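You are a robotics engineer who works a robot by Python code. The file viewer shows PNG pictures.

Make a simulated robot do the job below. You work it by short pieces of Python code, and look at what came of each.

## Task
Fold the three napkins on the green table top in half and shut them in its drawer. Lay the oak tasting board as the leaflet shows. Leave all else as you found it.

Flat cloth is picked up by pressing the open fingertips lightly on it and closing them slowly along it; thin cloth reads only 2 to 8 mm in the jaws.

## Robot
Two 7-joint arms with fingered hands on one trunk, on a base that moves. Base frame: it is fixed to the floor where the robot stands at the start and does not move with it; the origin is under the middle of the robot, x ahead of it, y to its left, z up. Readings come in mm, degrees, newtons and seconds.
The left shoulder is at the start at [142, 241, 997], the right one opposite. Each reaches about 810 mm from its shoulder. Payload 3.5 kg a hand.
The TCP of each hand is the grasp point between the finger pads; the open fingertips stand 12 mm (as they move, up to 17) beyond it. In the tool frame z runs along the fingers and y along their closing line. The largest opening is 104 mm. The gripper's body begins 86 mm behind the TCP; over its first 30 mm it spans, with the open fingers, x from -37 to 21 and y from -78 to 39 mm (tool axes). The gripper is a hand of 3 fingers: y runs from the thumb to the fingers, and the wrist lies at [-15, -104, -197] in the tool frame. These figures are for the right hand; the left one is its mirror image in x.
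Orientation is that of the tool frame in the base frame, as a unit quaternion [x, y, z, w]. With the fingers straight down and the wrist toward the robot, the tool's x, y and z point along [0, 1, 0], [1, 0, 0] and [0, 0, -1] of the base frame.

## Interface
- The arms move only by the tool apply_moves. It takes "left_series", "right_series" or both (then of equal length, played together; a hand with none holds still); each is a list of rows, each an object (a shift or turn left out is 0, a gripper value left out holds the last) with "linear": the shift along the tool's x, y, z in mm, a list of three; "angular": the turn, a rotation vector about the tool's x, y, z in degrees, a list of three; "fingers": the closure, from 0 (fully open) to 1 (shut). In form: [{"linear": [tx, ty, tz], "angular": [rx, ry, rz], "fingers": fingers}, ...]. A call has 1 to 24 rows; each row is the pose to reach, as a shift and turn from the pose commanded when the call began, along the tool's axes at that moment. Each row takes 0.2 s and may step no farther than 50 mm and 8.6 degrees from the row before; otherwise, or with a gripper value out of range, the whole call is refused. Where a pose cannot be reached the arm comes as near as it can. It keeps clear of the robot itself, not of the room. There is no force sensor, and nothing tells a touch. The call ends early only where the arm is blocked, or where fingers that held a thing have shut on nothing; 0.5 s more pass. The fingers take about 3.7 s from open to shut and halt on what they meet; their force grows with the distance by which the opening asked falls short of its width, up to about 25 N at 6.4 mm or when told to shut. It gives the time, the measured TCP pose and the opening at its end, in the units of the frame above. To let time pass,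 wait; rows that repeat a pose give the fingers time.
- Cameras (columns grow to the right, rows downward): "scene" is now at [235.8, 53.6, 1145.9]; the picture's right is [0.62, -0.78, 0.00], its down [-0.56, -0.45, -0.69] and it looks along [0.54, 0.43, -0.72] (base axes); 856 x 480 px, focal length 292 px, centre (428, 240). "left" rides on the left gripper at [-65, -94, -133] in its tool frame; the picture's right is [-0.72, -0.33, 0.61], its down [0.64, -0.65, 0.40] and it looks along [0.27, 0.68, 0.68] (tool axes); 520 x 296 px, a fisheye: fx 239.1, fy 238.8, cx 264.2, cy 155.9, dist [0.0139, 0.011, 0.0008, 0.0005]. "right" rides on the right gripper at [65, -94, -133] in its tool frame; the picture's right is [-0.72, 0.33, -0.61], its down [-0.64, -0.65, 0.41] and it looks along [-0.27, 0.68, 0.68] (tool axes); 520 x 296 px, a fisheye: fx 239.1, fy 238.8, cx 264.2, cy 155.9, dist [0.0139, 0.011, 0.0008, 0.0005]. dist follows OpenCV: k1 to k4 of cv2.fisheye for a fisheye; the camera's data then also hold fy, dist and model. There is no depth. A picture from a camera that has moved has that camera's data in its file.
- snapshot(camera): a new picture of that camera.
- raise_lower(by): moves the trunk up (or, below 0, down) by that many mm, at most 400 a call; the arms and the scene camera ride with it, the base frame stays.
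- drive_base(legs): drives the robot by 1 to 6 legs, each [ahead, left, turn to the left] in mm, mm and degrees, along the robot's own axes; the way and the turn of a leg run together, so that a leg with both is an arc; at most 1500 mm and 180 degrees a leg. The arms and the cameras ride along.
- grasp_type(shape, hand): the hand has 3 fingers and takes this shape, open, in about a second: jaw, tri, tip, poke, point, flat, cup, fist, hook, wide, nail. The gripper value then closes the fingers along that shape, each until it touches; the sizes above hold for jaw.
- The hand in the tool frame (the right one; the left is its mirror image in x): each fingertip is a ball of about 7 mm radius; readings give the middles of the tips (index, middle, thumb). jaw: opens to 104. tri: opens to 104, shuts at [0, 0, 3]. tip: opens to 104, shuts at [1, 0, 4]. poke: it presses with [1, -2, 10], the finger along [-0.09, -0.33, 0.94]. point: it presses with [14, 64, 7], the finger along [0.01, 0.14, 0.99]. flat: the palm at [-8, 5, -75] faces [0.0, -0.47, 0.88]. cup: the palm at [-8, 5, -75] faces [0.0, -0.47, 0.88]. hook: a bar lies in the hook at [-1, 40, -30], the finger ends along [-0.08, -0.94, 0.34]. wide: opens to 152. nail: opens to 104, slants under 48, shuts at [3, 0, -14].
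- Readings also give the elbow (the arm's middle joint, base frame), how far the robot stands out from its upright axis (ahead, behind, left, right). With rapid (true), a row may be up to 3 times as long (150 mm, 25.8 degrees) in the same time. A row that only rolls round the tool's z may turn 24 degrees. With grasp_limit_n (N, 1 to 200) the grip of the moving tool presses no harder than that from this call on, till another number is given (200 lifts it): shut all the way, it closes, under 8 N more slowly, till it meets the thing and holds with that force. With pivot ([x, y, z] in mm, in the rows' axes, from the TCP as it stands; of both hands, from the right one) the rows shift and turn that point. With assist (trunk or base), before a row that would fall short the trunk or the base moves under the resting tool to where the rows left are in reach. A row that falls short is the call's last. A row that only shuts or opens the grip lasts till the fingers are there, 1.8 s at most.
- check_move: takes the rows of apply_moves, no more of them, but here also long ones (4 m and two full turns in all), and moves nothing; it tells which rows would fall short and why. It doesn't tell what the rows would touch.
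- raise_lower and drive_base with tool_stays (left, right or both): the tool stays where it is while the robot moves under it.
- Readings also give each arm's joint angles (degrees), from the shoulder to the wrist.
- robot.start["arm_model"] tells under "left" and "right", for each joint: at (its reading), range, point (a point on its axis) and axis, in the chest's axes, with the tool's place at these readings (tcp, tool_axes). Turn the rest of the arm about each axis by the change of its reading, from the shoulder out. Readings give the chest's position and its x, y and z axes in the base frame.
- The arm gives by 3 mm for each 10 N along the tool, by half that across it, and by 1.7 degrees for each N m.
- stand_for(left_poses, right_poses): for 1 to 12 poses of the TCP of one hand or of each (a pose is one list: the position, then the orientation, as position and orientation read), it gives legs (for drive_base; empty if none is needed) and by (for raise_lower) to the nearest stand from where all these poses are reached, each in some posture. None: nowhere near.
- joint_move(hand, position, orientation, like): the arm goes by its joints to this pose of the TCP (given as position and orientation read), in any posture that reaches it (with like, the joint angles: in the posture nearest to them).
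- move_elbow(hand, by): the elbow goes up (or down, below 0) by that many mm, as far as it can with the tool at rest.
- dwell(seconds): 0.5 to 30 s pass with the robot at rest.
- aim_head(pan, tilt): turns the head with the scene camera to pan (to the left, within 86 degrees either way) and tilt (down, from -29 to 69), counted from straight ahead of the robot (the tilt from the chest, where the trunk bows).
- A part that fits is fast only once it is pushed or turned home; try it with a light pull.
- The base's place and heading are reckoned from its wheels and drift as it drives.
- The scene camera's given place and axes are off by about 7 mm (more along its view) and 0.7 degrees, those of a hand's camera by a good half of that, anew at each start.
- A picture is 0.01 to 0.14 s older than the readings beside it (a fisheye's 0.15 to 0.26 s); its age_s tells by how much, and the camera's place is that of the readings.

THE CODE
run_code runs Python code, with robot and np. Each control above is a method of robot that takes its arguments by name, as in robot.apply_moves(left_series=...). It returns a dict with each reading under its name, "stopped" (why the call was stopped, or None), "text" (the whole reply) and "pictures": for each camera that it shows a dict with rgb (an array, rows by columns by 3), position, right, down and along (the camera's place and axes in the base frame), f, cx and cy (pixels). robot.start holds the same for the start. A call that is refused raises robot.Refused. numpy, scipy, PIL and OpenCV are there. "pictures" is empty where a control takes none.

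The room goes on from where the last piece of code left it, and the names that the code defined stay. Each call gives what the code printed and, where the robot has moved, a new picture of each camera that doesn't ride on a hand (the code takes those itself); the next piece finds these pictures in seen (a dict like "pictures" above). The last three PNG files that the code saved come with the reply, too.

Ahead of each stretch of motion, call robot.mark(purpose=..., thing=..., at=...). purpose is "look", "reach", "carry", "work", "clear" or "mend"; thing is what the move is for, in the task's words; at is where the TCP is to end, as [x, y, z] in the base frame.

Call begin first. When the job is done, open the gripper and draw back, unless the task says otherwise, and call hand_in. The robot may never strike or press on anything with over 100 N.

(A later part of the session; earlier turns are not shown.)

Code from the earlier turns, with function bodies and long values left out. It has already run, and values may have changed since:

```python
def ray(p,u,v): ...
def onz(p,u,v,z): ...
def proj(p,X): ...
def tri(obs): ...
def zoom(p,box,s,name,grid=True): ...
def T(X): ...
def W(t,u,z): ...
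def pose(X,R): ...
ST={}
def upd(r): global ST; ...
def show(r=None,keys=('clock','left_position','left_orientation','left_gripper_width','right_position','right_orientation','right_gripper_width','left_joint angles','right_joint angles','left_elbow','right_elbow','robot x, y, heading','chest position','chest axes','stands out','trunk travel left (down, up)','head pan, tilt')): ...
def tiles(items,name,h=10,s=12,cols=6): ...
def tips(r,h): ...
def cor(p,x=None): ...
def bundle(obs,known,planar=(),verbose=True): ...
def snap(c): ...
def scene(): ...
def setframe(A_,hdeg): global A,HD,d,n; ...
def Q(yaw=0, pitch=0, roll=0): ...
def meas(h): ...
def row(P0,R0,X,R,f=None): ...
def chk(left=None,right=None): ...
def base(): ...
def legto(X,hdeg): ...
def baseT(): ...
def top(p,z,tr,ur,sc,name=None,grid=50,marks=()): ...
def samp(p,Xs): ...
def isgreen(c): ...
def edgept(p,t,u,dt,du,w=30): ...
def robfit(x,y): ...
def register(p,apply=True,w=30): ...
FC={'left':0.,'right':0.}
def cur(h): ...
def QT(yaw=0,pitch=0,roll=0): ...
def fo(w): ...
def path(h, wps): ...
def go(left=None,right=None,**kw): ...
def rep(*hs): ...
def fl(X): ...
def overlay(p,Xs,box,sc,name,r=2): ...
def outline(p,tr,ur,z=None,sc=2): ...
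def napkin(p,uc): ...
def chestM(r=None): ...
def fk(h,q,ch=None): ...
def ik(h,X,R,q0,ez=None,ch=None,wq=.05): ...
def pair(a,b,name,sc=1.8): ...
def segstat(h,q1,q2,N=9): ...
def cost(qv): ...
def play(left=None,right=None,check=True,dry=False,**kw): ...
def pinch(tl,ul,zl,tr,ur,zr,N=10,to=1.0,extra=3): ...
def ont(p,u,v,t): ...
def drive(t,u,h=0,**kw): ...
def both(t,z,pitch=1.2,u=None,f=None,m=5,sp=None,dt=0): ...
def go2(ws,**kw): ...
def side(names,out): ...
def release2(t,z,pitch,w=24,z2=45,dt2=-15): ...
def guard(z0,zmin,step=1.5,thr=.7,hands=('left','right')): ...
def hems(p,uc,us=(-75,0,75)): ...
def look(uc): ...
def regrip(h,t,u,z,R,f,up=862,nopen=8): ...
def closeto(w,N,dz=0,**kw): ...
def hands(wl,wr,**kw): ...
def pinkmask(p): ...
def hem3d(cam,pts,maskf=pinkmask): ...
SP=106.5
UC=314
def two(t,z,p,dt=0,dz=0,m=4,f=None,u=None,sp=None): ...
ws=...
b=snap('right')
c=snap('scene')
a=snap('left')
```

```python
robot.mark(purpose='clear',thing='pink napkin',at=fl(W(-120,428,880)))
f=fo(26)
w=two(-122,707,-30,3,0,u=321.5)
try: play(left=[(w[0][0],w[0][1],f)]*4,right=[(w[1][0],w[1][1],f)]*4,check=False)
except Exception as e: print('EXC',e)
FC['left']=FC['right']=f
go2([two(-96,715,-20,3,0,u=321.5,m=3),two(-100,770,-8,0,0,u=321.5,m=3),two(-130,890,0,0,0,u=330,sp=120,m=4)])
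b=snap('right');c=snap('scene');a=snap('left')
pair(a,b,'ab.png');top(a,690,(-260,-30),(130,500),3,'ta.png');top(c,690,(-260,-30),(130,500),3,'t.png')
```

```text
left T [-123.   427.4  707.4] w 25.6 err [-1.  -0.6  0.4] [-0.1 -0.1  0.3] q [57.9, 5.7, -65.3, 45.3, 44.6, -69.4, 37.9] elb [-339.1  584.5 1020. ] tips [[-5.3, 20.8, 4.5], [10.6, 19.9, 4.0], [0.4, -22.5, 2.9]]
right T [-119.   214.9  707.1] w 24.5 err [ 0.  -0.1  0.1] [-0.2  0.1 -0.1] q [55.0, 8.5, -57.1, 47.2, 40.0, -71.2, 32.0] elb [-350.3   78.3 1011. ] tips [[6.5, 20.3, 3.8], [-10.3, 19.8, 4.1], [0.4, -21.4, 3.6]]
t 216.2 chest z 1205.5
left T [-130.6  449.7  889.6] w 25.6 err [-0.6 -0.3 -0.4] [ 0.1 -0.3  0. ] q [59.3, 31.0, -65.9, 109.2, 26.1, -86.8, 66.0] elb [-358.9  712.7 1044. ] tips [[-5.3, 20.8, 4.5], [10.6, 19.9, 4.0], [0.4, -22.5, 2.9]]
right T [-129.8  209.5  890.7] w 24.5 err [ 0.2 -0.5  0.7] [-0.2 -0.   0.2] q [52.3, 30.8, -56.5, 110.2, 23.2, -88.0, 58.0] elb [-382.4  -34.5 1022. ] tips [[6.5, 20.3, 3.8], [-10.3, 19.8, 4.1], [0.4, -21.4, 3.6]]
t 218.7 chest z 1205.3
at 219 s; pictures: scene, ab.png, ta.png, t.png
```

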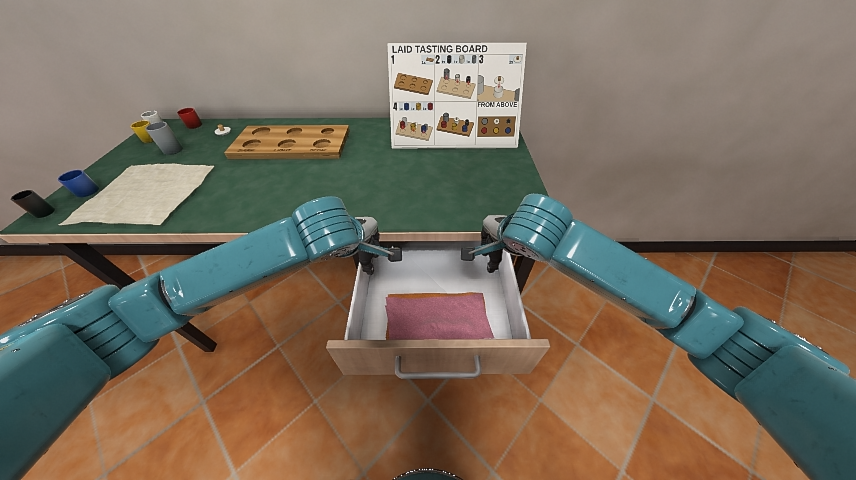

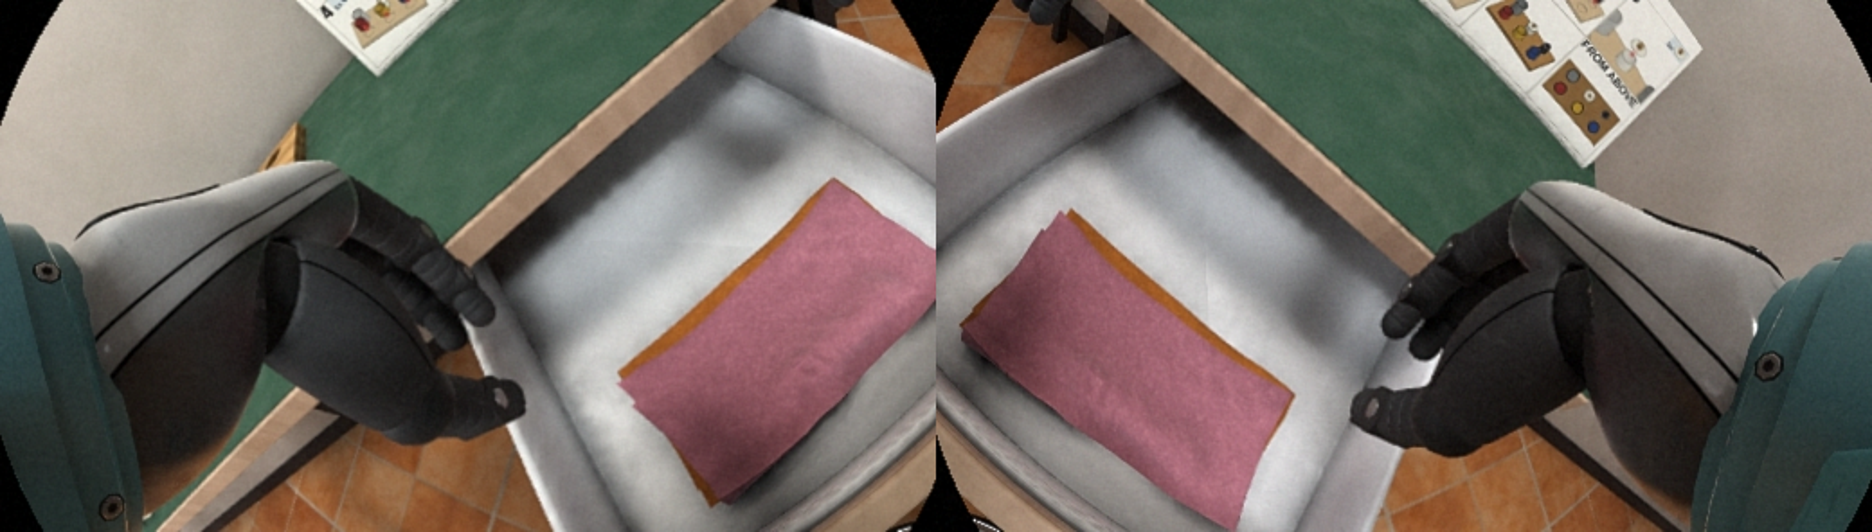

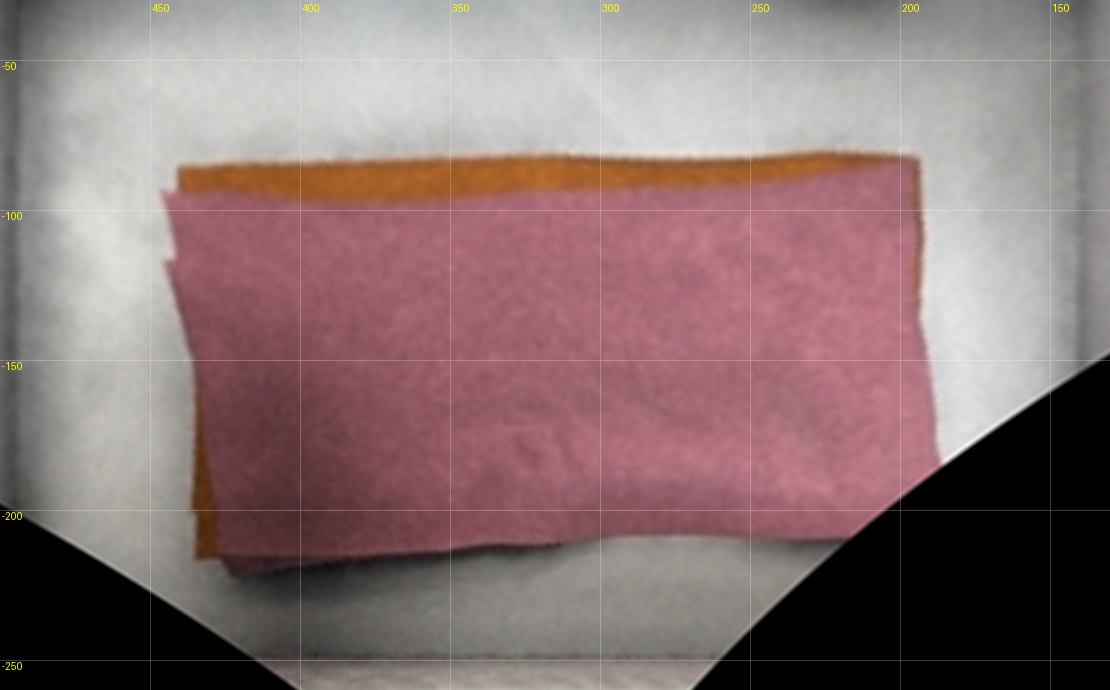

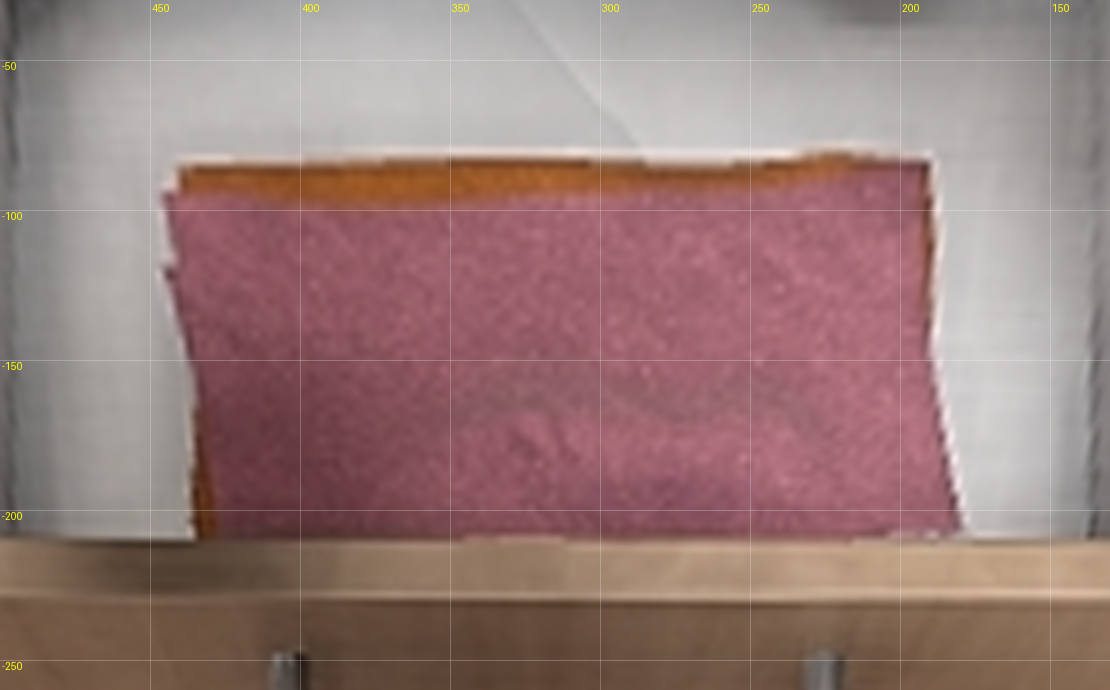

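```python
robot.mark(purpose='reach',thing='cream napkin',at=fl(W(27,1230,890)))
drive(-490,1122)
c=snap('scene');register(c);rep()
top(c,841,(-40,340),(930,1400),2.6,'t.png')
```

```text
leg [154.6 781.6   0.3] base [-485.6 1131.1   -0.9]
reg: dt 4.1 dH 0.03 n 84/84 du -7.2 [-13.7  -6.3] 12 14
reg: dt -0.0 dH -0.00 n 85/85 du 0.1 [-6.1  1. ] 11 14
base [-489.  1138.5   -0.9]
left T [  30.4 1240.7  889.9] w 25.6  q [59.3, 30.9, -65.9, 109.2, 26.2, -86.8, 65.9] elb [-194.6 1506.7 1044. ] tips [[-5.3, 20.8, 4.5], [10.6, 19.9, 4.0], [0.4, -22.5, 2.9]]
right T [  28.3 1000.9  890.2] w 24.5  q [52.3, 30.7, -56.6, 110.1, 23.2, -88.0, 58.0] elb [-225.9  760.  1022. ] tips [[6.5, 20.3, 3.8], [-10.3, 19.8, 4.1], [0.4, -21.4, 3.6]]
t 223.1 chest z 1205.4
at 223 s; pictures: scene, t.png
```

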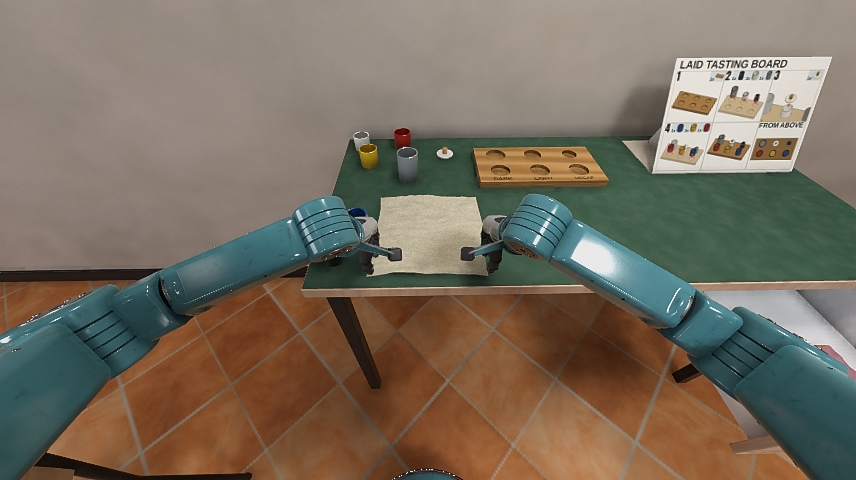

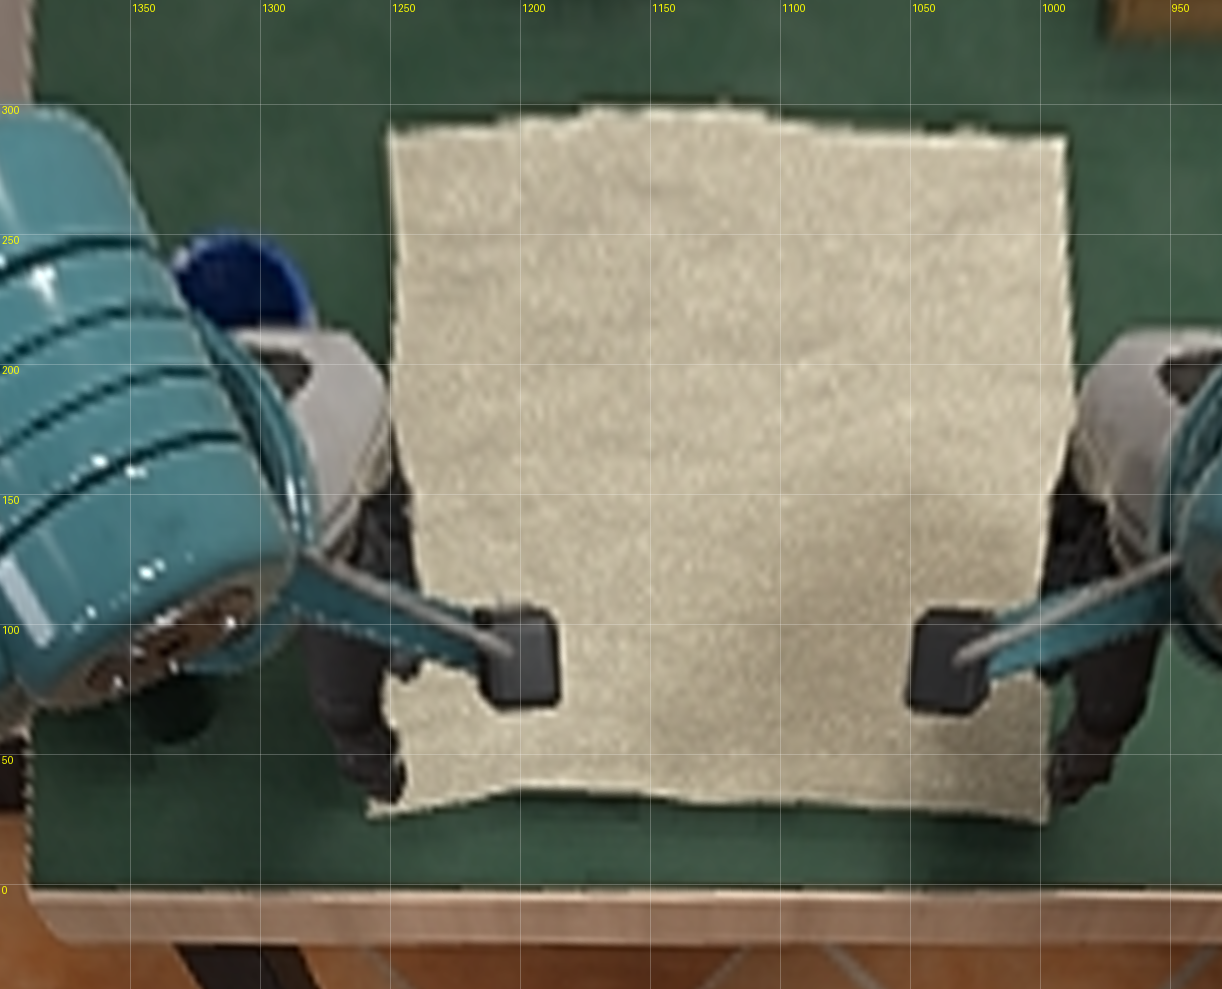

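```python
robot.mark(purpose='reach',thing='cream napkin',at=fl(W(101,1232,866)))
f=fo(52)
hands([(90,1233,890,24,f,4),(101,1232,872,30,f,2),(101,1232,865.5,30,f,2)],[(90,1021,890,24,f,4),(101,1023,872,30,f,2),(101,1023,865.5,30,f,2)])
print([T(x) for h in('left','right') for x in tips(ST,h)])
```

```text
left T [ 100.2 1232.5  868.1] w 50.4 err [-0.8  0.5  2.6] [-0.  -0.2  0.1] q [51.7, 28.8, -73.6, 100.4, -15.4, -68.3, 81.6] elb [-216.7 1495.6 1010. ] tips [[-6.2, 32.6, 3.6], [11.2, 33.1, 3.9], [1.6, -32.4, 2.6]]
right T [ 100.1 1023.7  868. ] w 50.4 err [-0.9  0.7  2.5] [ 0.2 -0.1 -0.2] q [43.9, 26.8, -62.5, 100.1, -16.8, -63.3, 71.7] elb [-250.3  780.5  985. ] tips [[5.5, 33.3, 3.5], [-11.4, 32.1, 3.9], [-1.6, -32.4, 3.0]]
t 225.2 chest z 1205.3
[array([ 130.2, 1226.3,  881.3]), array([ 130.8, 1243.7,  881.2]), array([  73.4, 1234.1,  849.6]), array([ 130.7, 1029.4,  881.5]), array([ 129.9, 1012.5,  880.6]), array([  73.5, 1022. ,  849.3])]
at 225 s; pictures: scene
```

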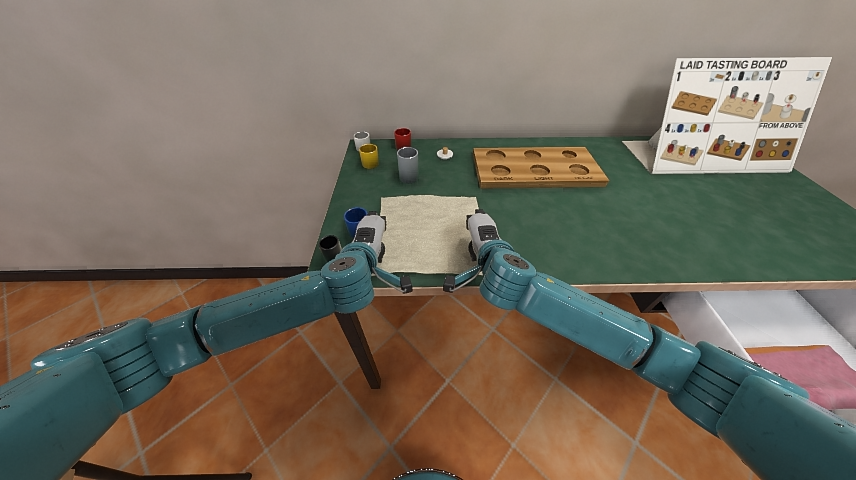

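```python
robot.mark(purpose='work',thing='cream napkin',at=fl(W(38,1232,866)))
hands([(38,1232,865.5,30,None,10)],[(38,1023,865.5,30,None,10)])
b=snap('right');c=snap('scene');a=snap('left')
pair(a,b,'ab.png');top(c,841,(-80,300),(930,1400),2.6,'t.png')
```

```text
left T [  39.9 1232.1  868.6] w 51.7 err [1.9 0.1 3.1] [-0.4 -0.2 -0. ] q [46.4, 32.2, -75.6, 112.8, -20.8, -76.9, 82.8] elb [-240.3 1512.6  998. ] tips [[-6.2, 32.6, 3.6], [11.2, 33.1, 3.9], [0.9, -33.4, 3.6]]
right T [  39.8 1024.1  868.5] w 51.8 err [1.8 1.1 3. ] [-0.2 -0.  -0.1] q [37.6, 30.9, -64.2, 112.9, -22.1, -70.7, 73.3] elb [-281.5  762.   974. ] tips [[5.5, 33.3, 3.5], [-11.4, 32.1, 3.9], [0.0, -32.4, 2.8]]
t 227.7 chest z 1205.6
at 228 s; pictures: scene, ab.png, t.png
```

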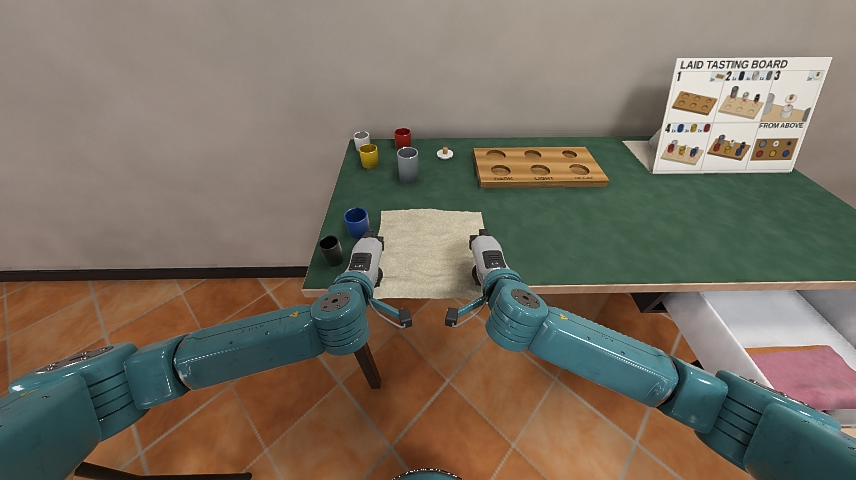

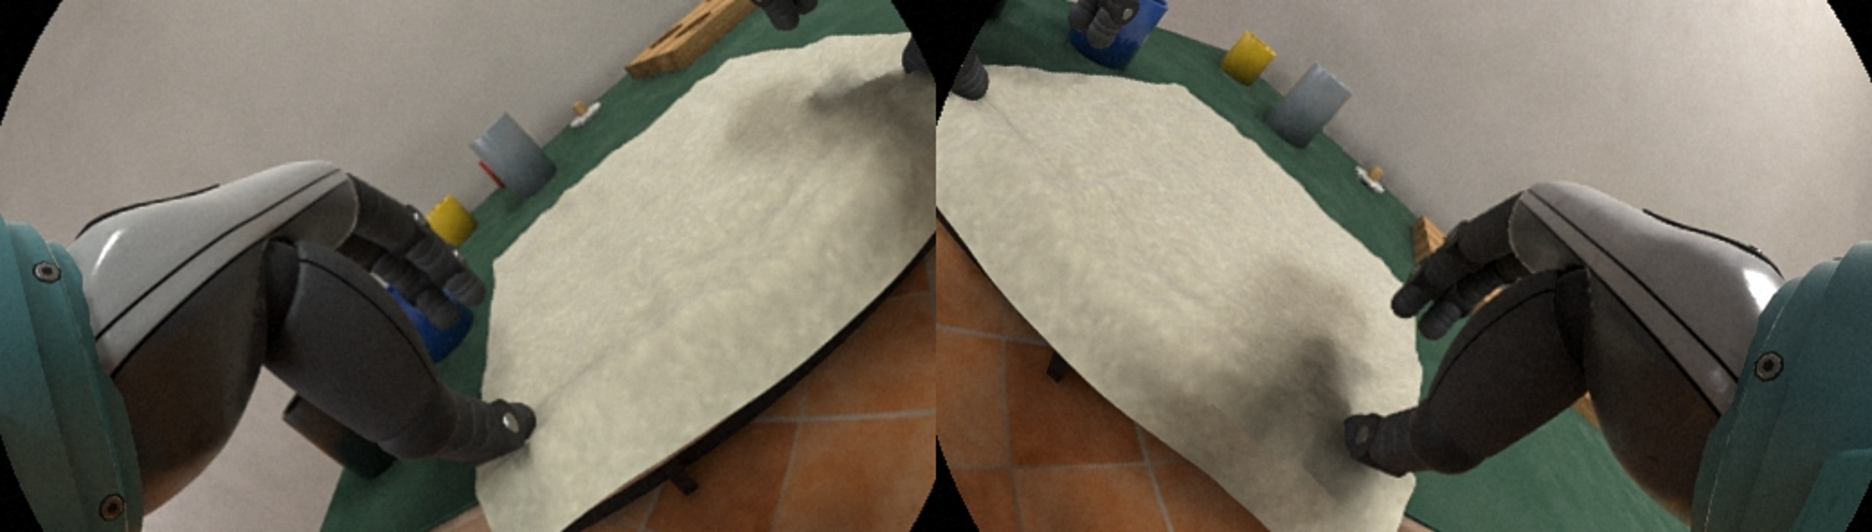

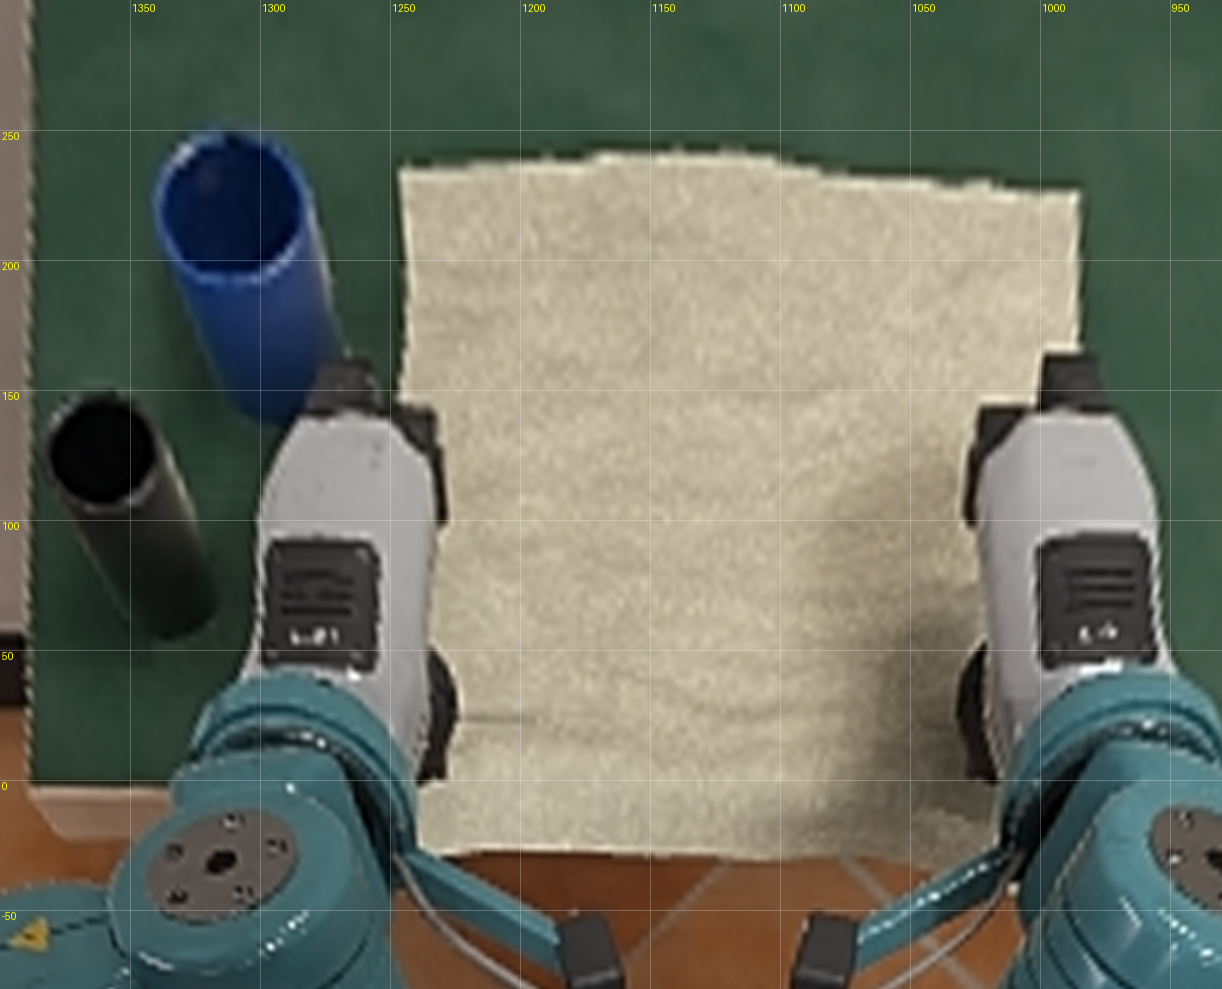

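```python
robot.mark(purpose='reach',thing='cream napkin',at=fl(W(-60,1235,836)))
def ph(u0,u1): return [(32,u0,892,34,None,2),(-45,u1,895,54,None,3),(-68,u1,862,70,None,3),(-62,u1,834,75,None,2)]
hands(ph(1232,1235),ph(1023,1016))
b=snap('right');c=snap('scene');a=snap('left')
pair(a,b,'ab.png');zoom(c,(340,260,520,330),8,'c.png')
```

```text
left T [ -61.8 1235.8  833.6] w 52.9 err [ 0.2  0.8 -0.4] [-0.1 -0.1 -0.1] q [28.4, 25.8, -93.6, 87.2, -90.3, -94.8, 118.3] elb [-316.3 1481.5  937. ] tips [[-6.2, 32.6, 3.6], [11.2, 33.1, 3.9], [0.8, -34.5, 2.2]]
right T [ -62.1 1016.9  833.7] w 52.9 err [-0.1  0.9 -0.3] [-0.1  0.1 -0. ] q [20.0, 28.2, -80.7, 88.3, -99.0, -84.6, 121.2] elb [-362.7  778.6  931. ] tips [[5.5, 33.3, 3.5], [-11.4, 32.1, 3.9], [-0.1, -33.6, 2.2]]
t 230.1 chest z 1205.5
at 230 s; pictures: scene, ab.png, c.png
```

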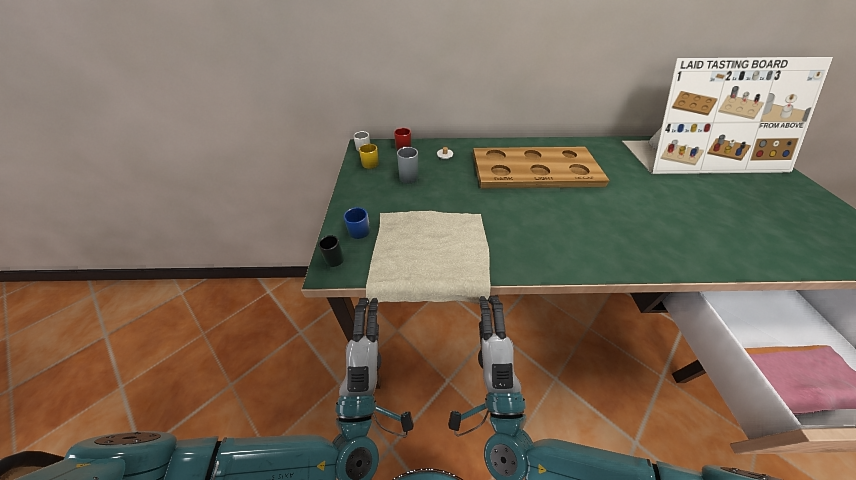

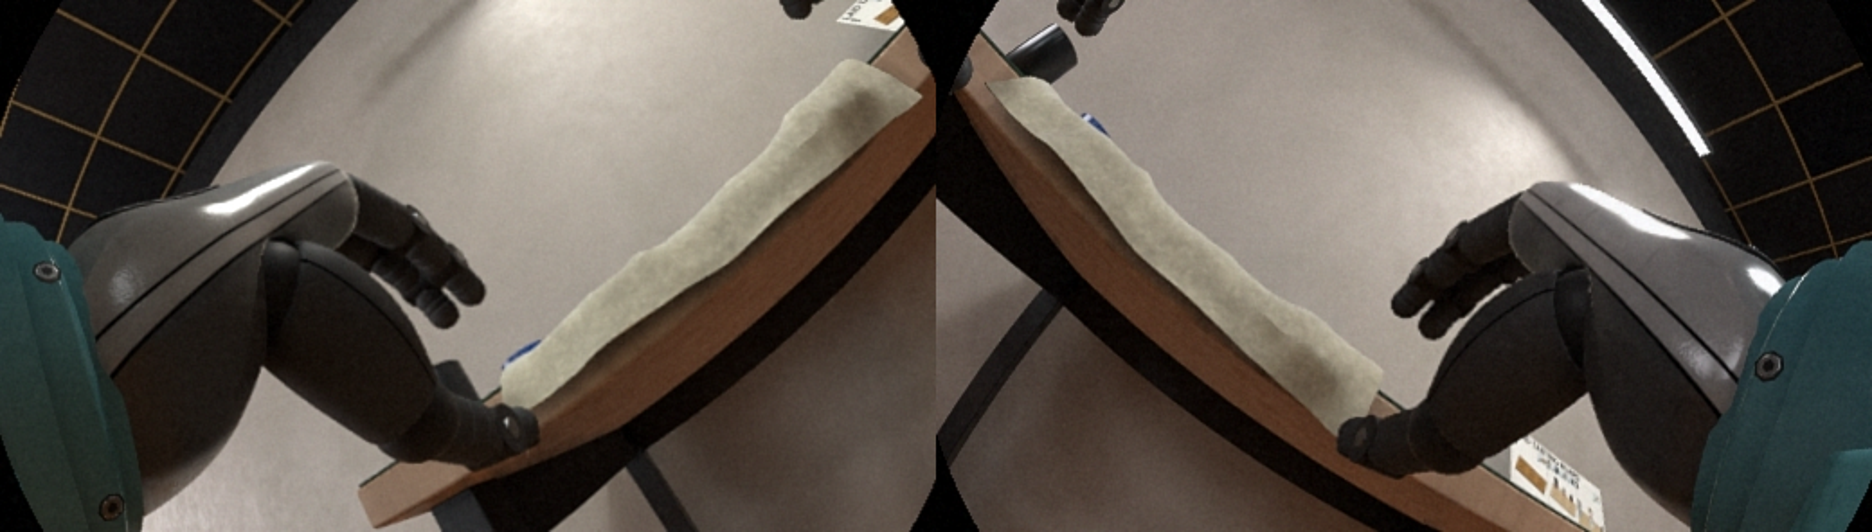

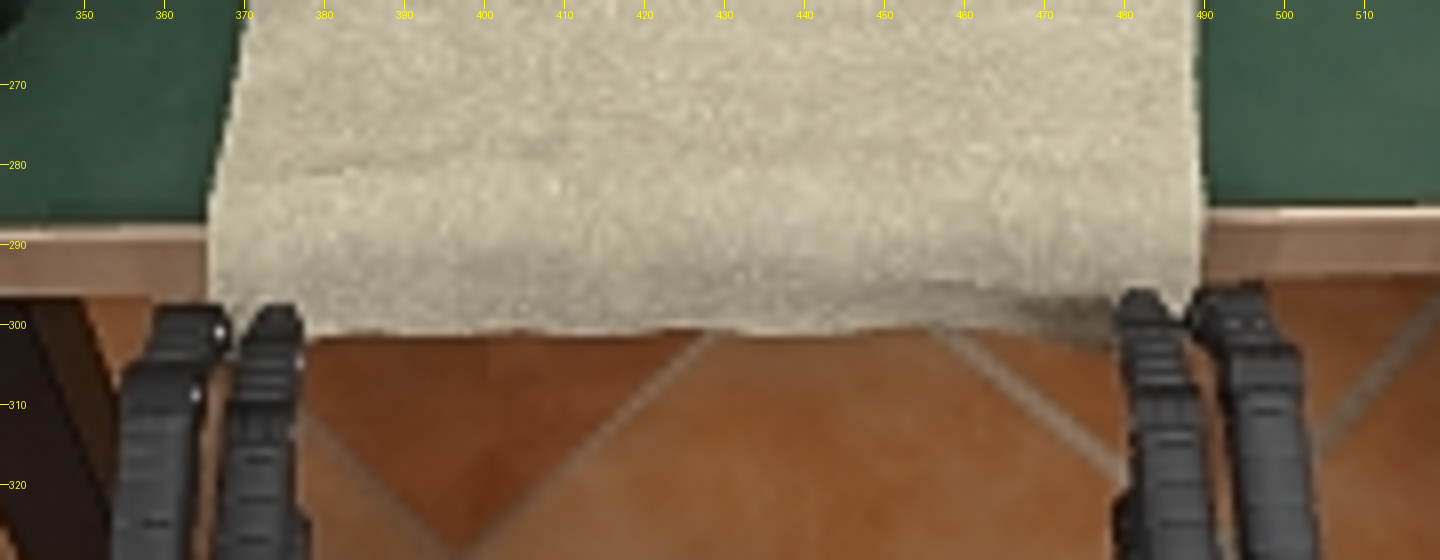

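```python
zoom(a,(260,160,380,260),7,'a.png');zoom(b,(150,160,270,260),7,'b.png')
def creammask(p):
    r=p['rgb'].astype(float);return (r[...,1]>r[...,0]*0.90)&(r[...,2]<r[...,1]*0.88)&(r.sum(2)>200)
hem3d(a,[(378,301.8),(385,301.5),(395,301)],creammask)
hem3d(b,[(478,303.3),(470,302),(460,300.5)],creammask)
for obs in [[(c,366,302),(b,28,46)],[(c,488.5,305),(a,512,54)]]:
    X,e=tri(obs);print(T(X),e)
for px in [(365.7,287),(490.3,285)]: print(T(onz(c,*px,843)))
```

```text
(378, 301.8) [ -18.7 1232.8  811. ]
(385, 301.5) [ -18.8 1217.9  812. ]
(395, 301) [ -19.4 1196.5  814.5]
(478, 303.3) [ -21.5 1020.1  803. ]
(470, 302) [ -28.7 1040.1  821.5]
(460, 300.5) [ -16.3 1058.5  807. ]
[ -21.7 1258.9  813.6] [array([-0.7,  0.6]), array([1.4, 1.4])]
[-20.8 997.6 795.9] [array([-0.6, -0.5]), array([ 1.2, -1.1])]
[  -2.2 1255.8  843. ]
[ -1.9 996.9 843. ]
at 230 s; pictures: a.png, b.png
```

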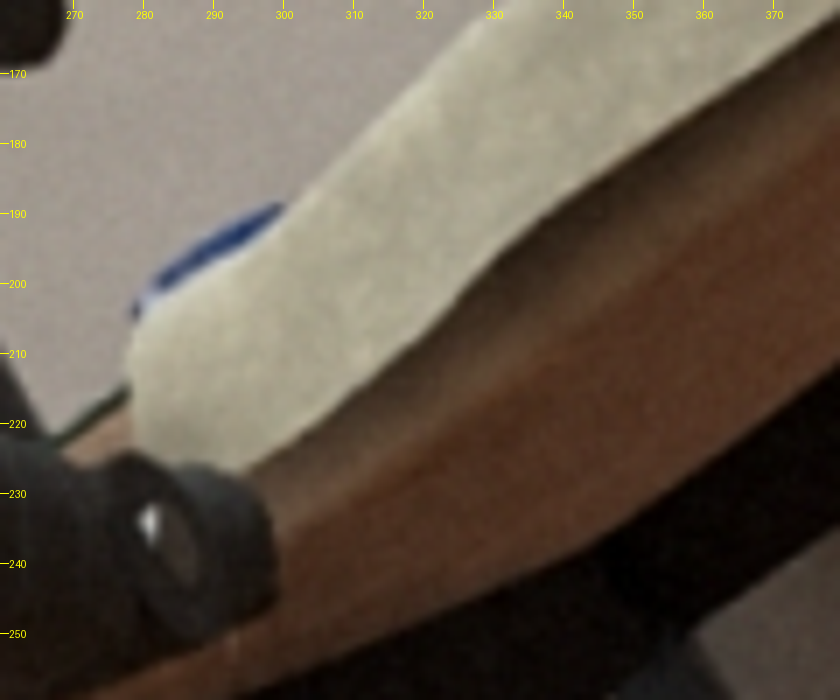

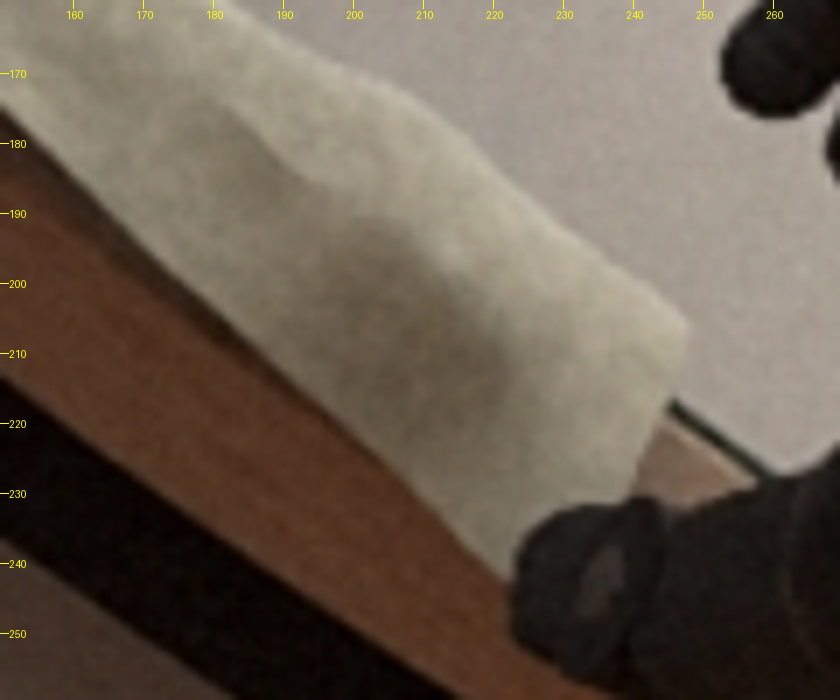

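```python
robot.mark(purpose='reach',thing='cream napkin',at=fl(W(-14,1235,838)))
f=fo(66)
hands([(-50,1235,838,75,f,3),(-3,1235,838,75,f,3)],[(-50,1022,828.5,75,f,3),(-3,1022,828.5,75,f,3)])
b=snap('right');a=snap('left');pair(a,b,'ab0.png')
hands([(-14,1235,838,75,fo(8),10),(-14,1235,838,75,1.0,4)],[(-24,1022,837,75,fo(8),10),(-24,1022,837,75,1.0,4)],grasp_limit_n=10)
b=snap('right');c=snap('scene');a=snap('left')
pair(a,b,'ab.png');zoom(c,(340,260,520,330),8,'c.png')
```

```text
left T [  -2.6 1235.6  837.7] w 64.6 err [ 0.4  0.6 -0.3] [ 0.1 -0.  -0.1] q [34.0, 23.9, -91.3, 81.6, -85.3, -89.5, 121.9] elb [-289.1 1471.7  945. ] tips [[-5.9, 39.8, 3.7], [11.0, 40.3, 3.4], [0.2, -41.0, 2.7]]
right T [  -2.1 1022.   829. ] w 65.7 err [0.9 0.  0.5] [ 0.1 -0.  -0.1] q [25.6, 23.6, -77.9, 79.3, -95.9, -79.5, 125.5] elb [-332.4  800.6  931. ] tips [[5.9, 39.9, 3.9], [-10.6, 40.1, 4.1], [0.0, -40.8, 3.2]]
t 231.7 chest z 1205.2
left T [ -13.7 1235.4  838.3] w 6.5 err [0.3 0.4 0.3] [ 0.1 -0.1  0. ] q [33.0, 24.4, -91.6, 83.1, -86.2, -90.4, 121.0] elb [-293.4 1474.3  944. ] tips [[-6.0, 5.9, 2.3], [11.3, 6.5, 3.2], [-1.2, -6.4, 1.5]]
right T [ -23.6 1022.8  837.3] w 4.1 err [0.4 0.8 0.3] [ 0.1 -0.  -0.1] q [24.3, 25.8, -79.7, 84.6, -95.7, -81.5, 122.3] elb [-340.6  789.7  933. ] tips [[6.7, 7.1, 2.9], [-11.2, 7.7, 3.7], [-0.5, -4.8, 2.1]]
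t 235.9 chest z 1205.7
at 236 s; pictures: scene, ab0.png, ab.png, c.png
```

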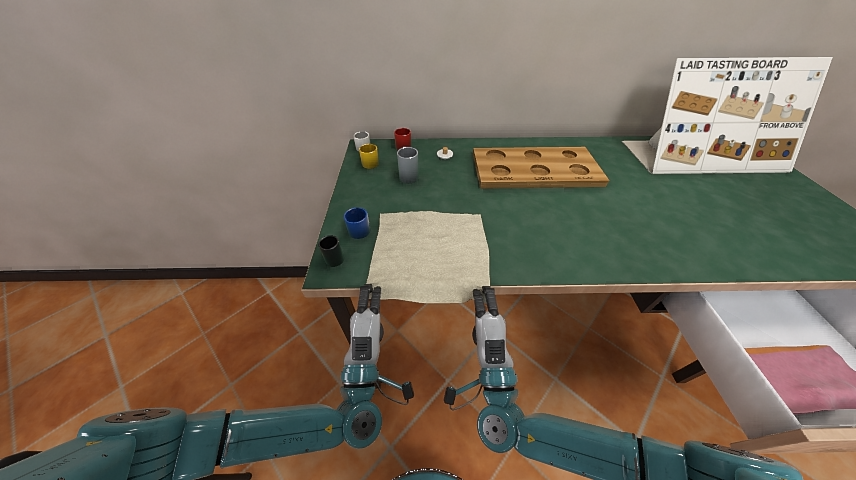

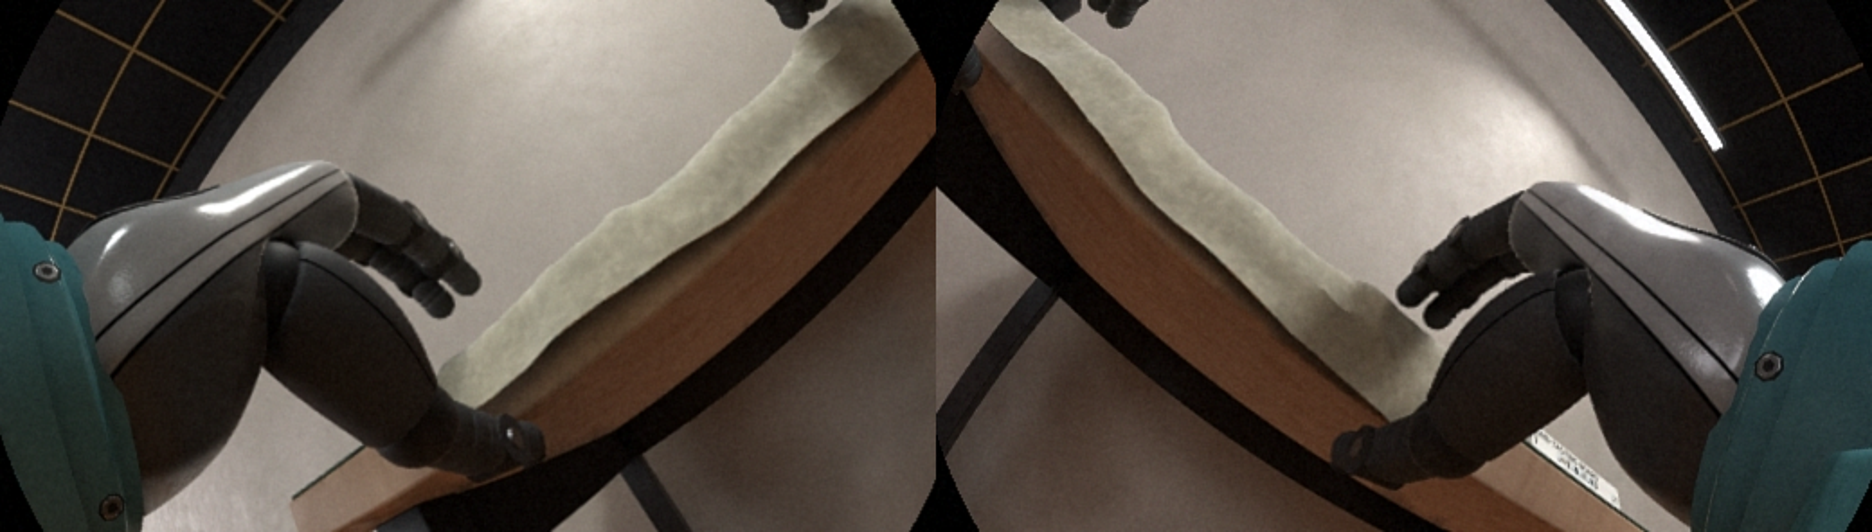

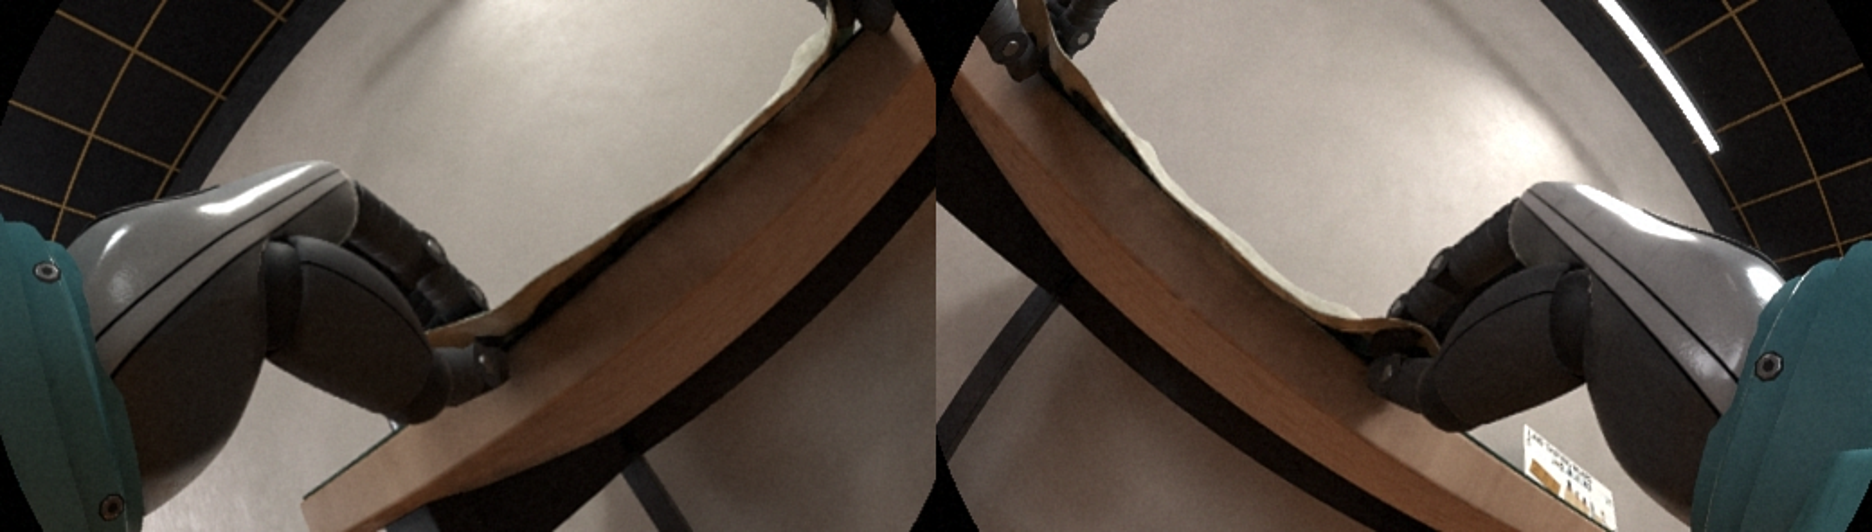

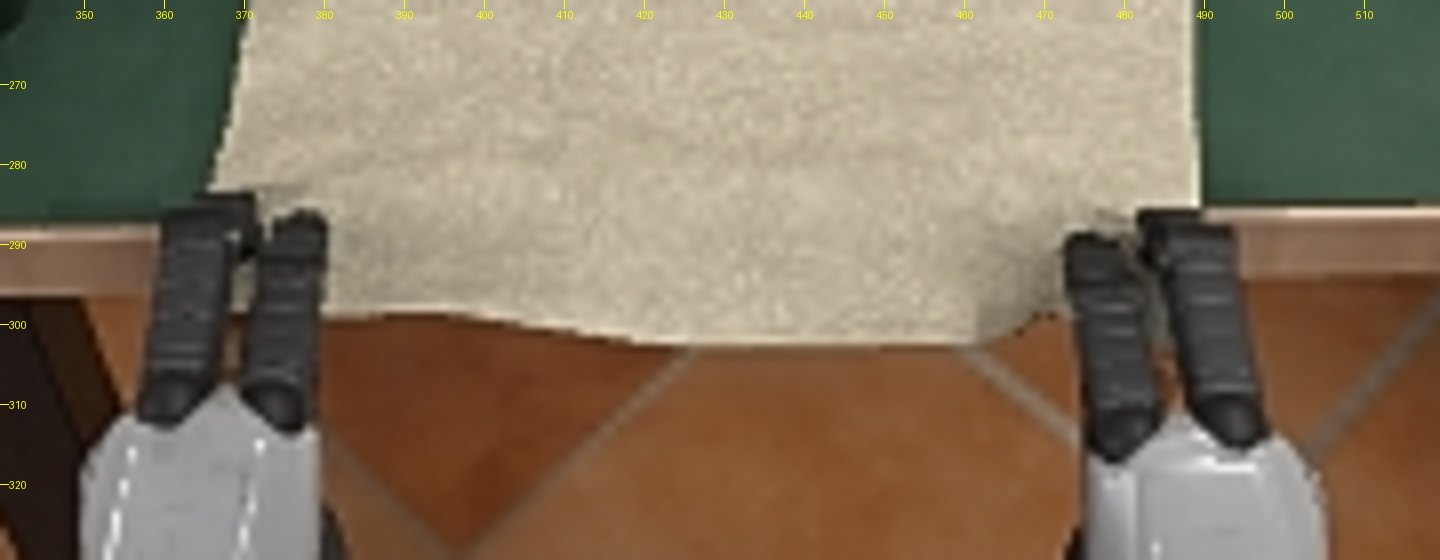

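```python
robot.mark(purpose='carry',thing='cream napkin',at=fl(W(90,1222,1120)))
hands([(-14,1235,880,68,None,2),(0,1232,950,52,None,4)],[(-20,1022,880,68,None,2),(0,1019,950,52,None,4)])
b=snap('right');c=snap('scene');a=snap('left')
pair(a,b,'ab.png')
```

```text
left T [   0.  1232.6  949.6] w 6.5 err [ 0.   0.6 -0.4] [-0.1  0.1 -0. ] q [41.8, 34.7, -80.7, 124.8, -49.2, -85.0, 85.2] elb [-262.8 1523.9  988. ] tips [[-6.4, 6.9, 2.8], [11.5, 6.1, 2.2], [-1.2, -6.4, 1.5]]
right T [   0.3 1020.   950.1] w 4.0 err [0.3 1.  0.1] [-0.1 -0.1  0. ] q [30.1, 35.0, -66.9, 125.7, -51.2, -73.2, 79.6] elb [-317.7  744.2  966. ] tips [[6.7, 7.1, 2.9], [-11.2, 7.7, 3.7], [-0.5, -4.8, 2.1]]
t 237.6 chest z 1205.5
at 238 s; pictures: scene, ab.png
```

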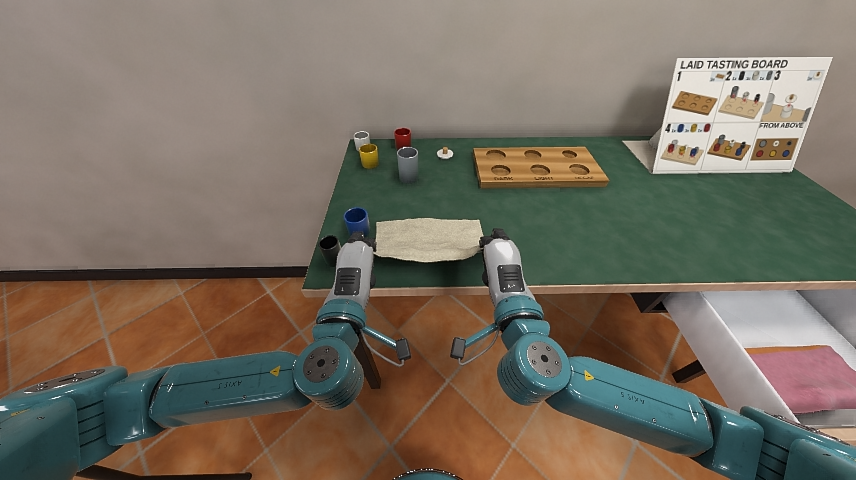

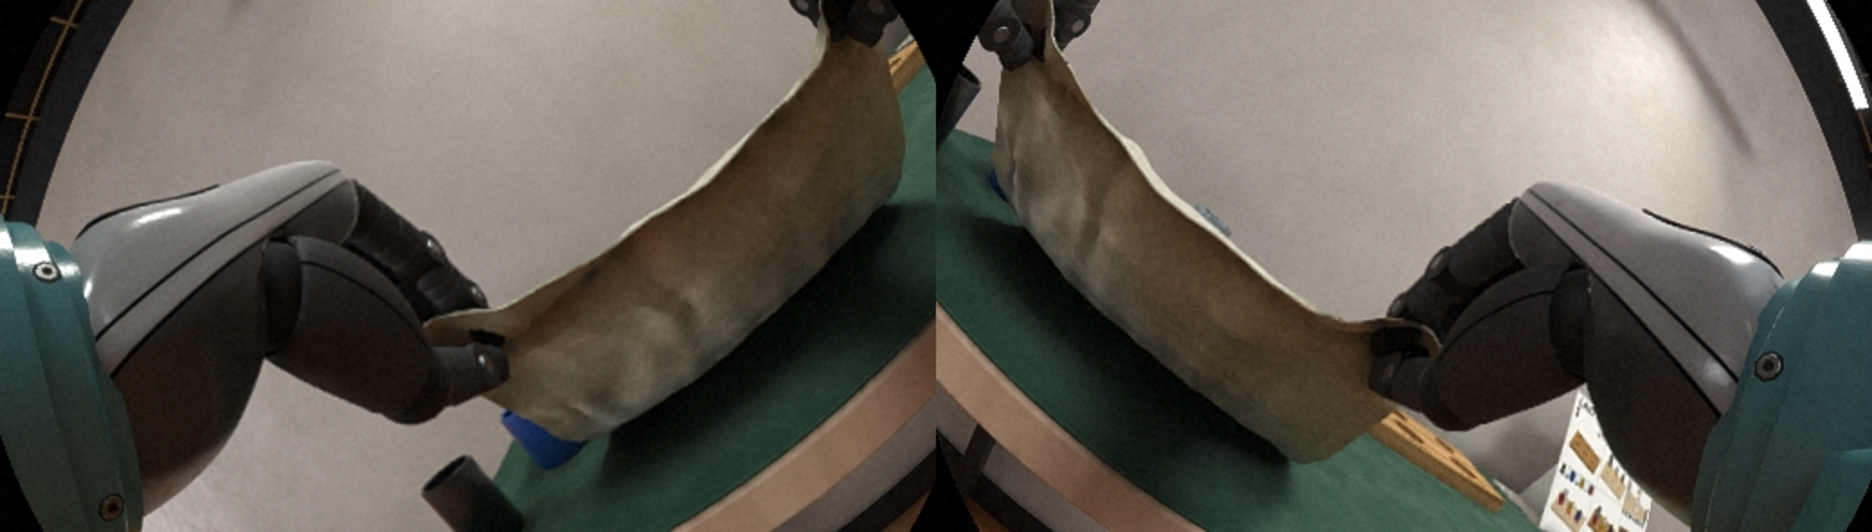

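```python
go2([both(40,1040,31,u=1121,m=4),both(90,1120,12,u=1116,m=5)])
b=snap('right');c=snap('scene');a=snap('left')
pair(a,b,'ab.png');zoom(c,(340,105,540,255),7,'c.png')
```

```text
left T [  90.7 1222.4 1119.9] w 6.5 err [ 0.7 -0.1 -0.1] [0.  0.1 0. ] q [76.9, 16.9, -46.1, 104.2, 26.8, -106.0, 50.5] elb [-134.2 1441.3 1118. ] tips [[-6.4, 6.9, 2.8], [11.5, 6.1, 2.2], [-1.0, -6.2, 0.5]]
right T [  90.3 1010.5 1120.4] w 4.1 err [0.3 1.  0.4] [-0.3 -0.1 -0.2] q [72.6, 18.1, -39.3, 105.9, 25.5, -105.4, 43.0] elb [-153.3  816.8 1100. ] tips [[6.5, 6.7, 3.9], [-11.2, 7.7, 3.7], [0.5, -5.2, 1.0]]
t 240.0 chest z 1205.0
at 241 s; pictures: scene, ab.png, c.png
```

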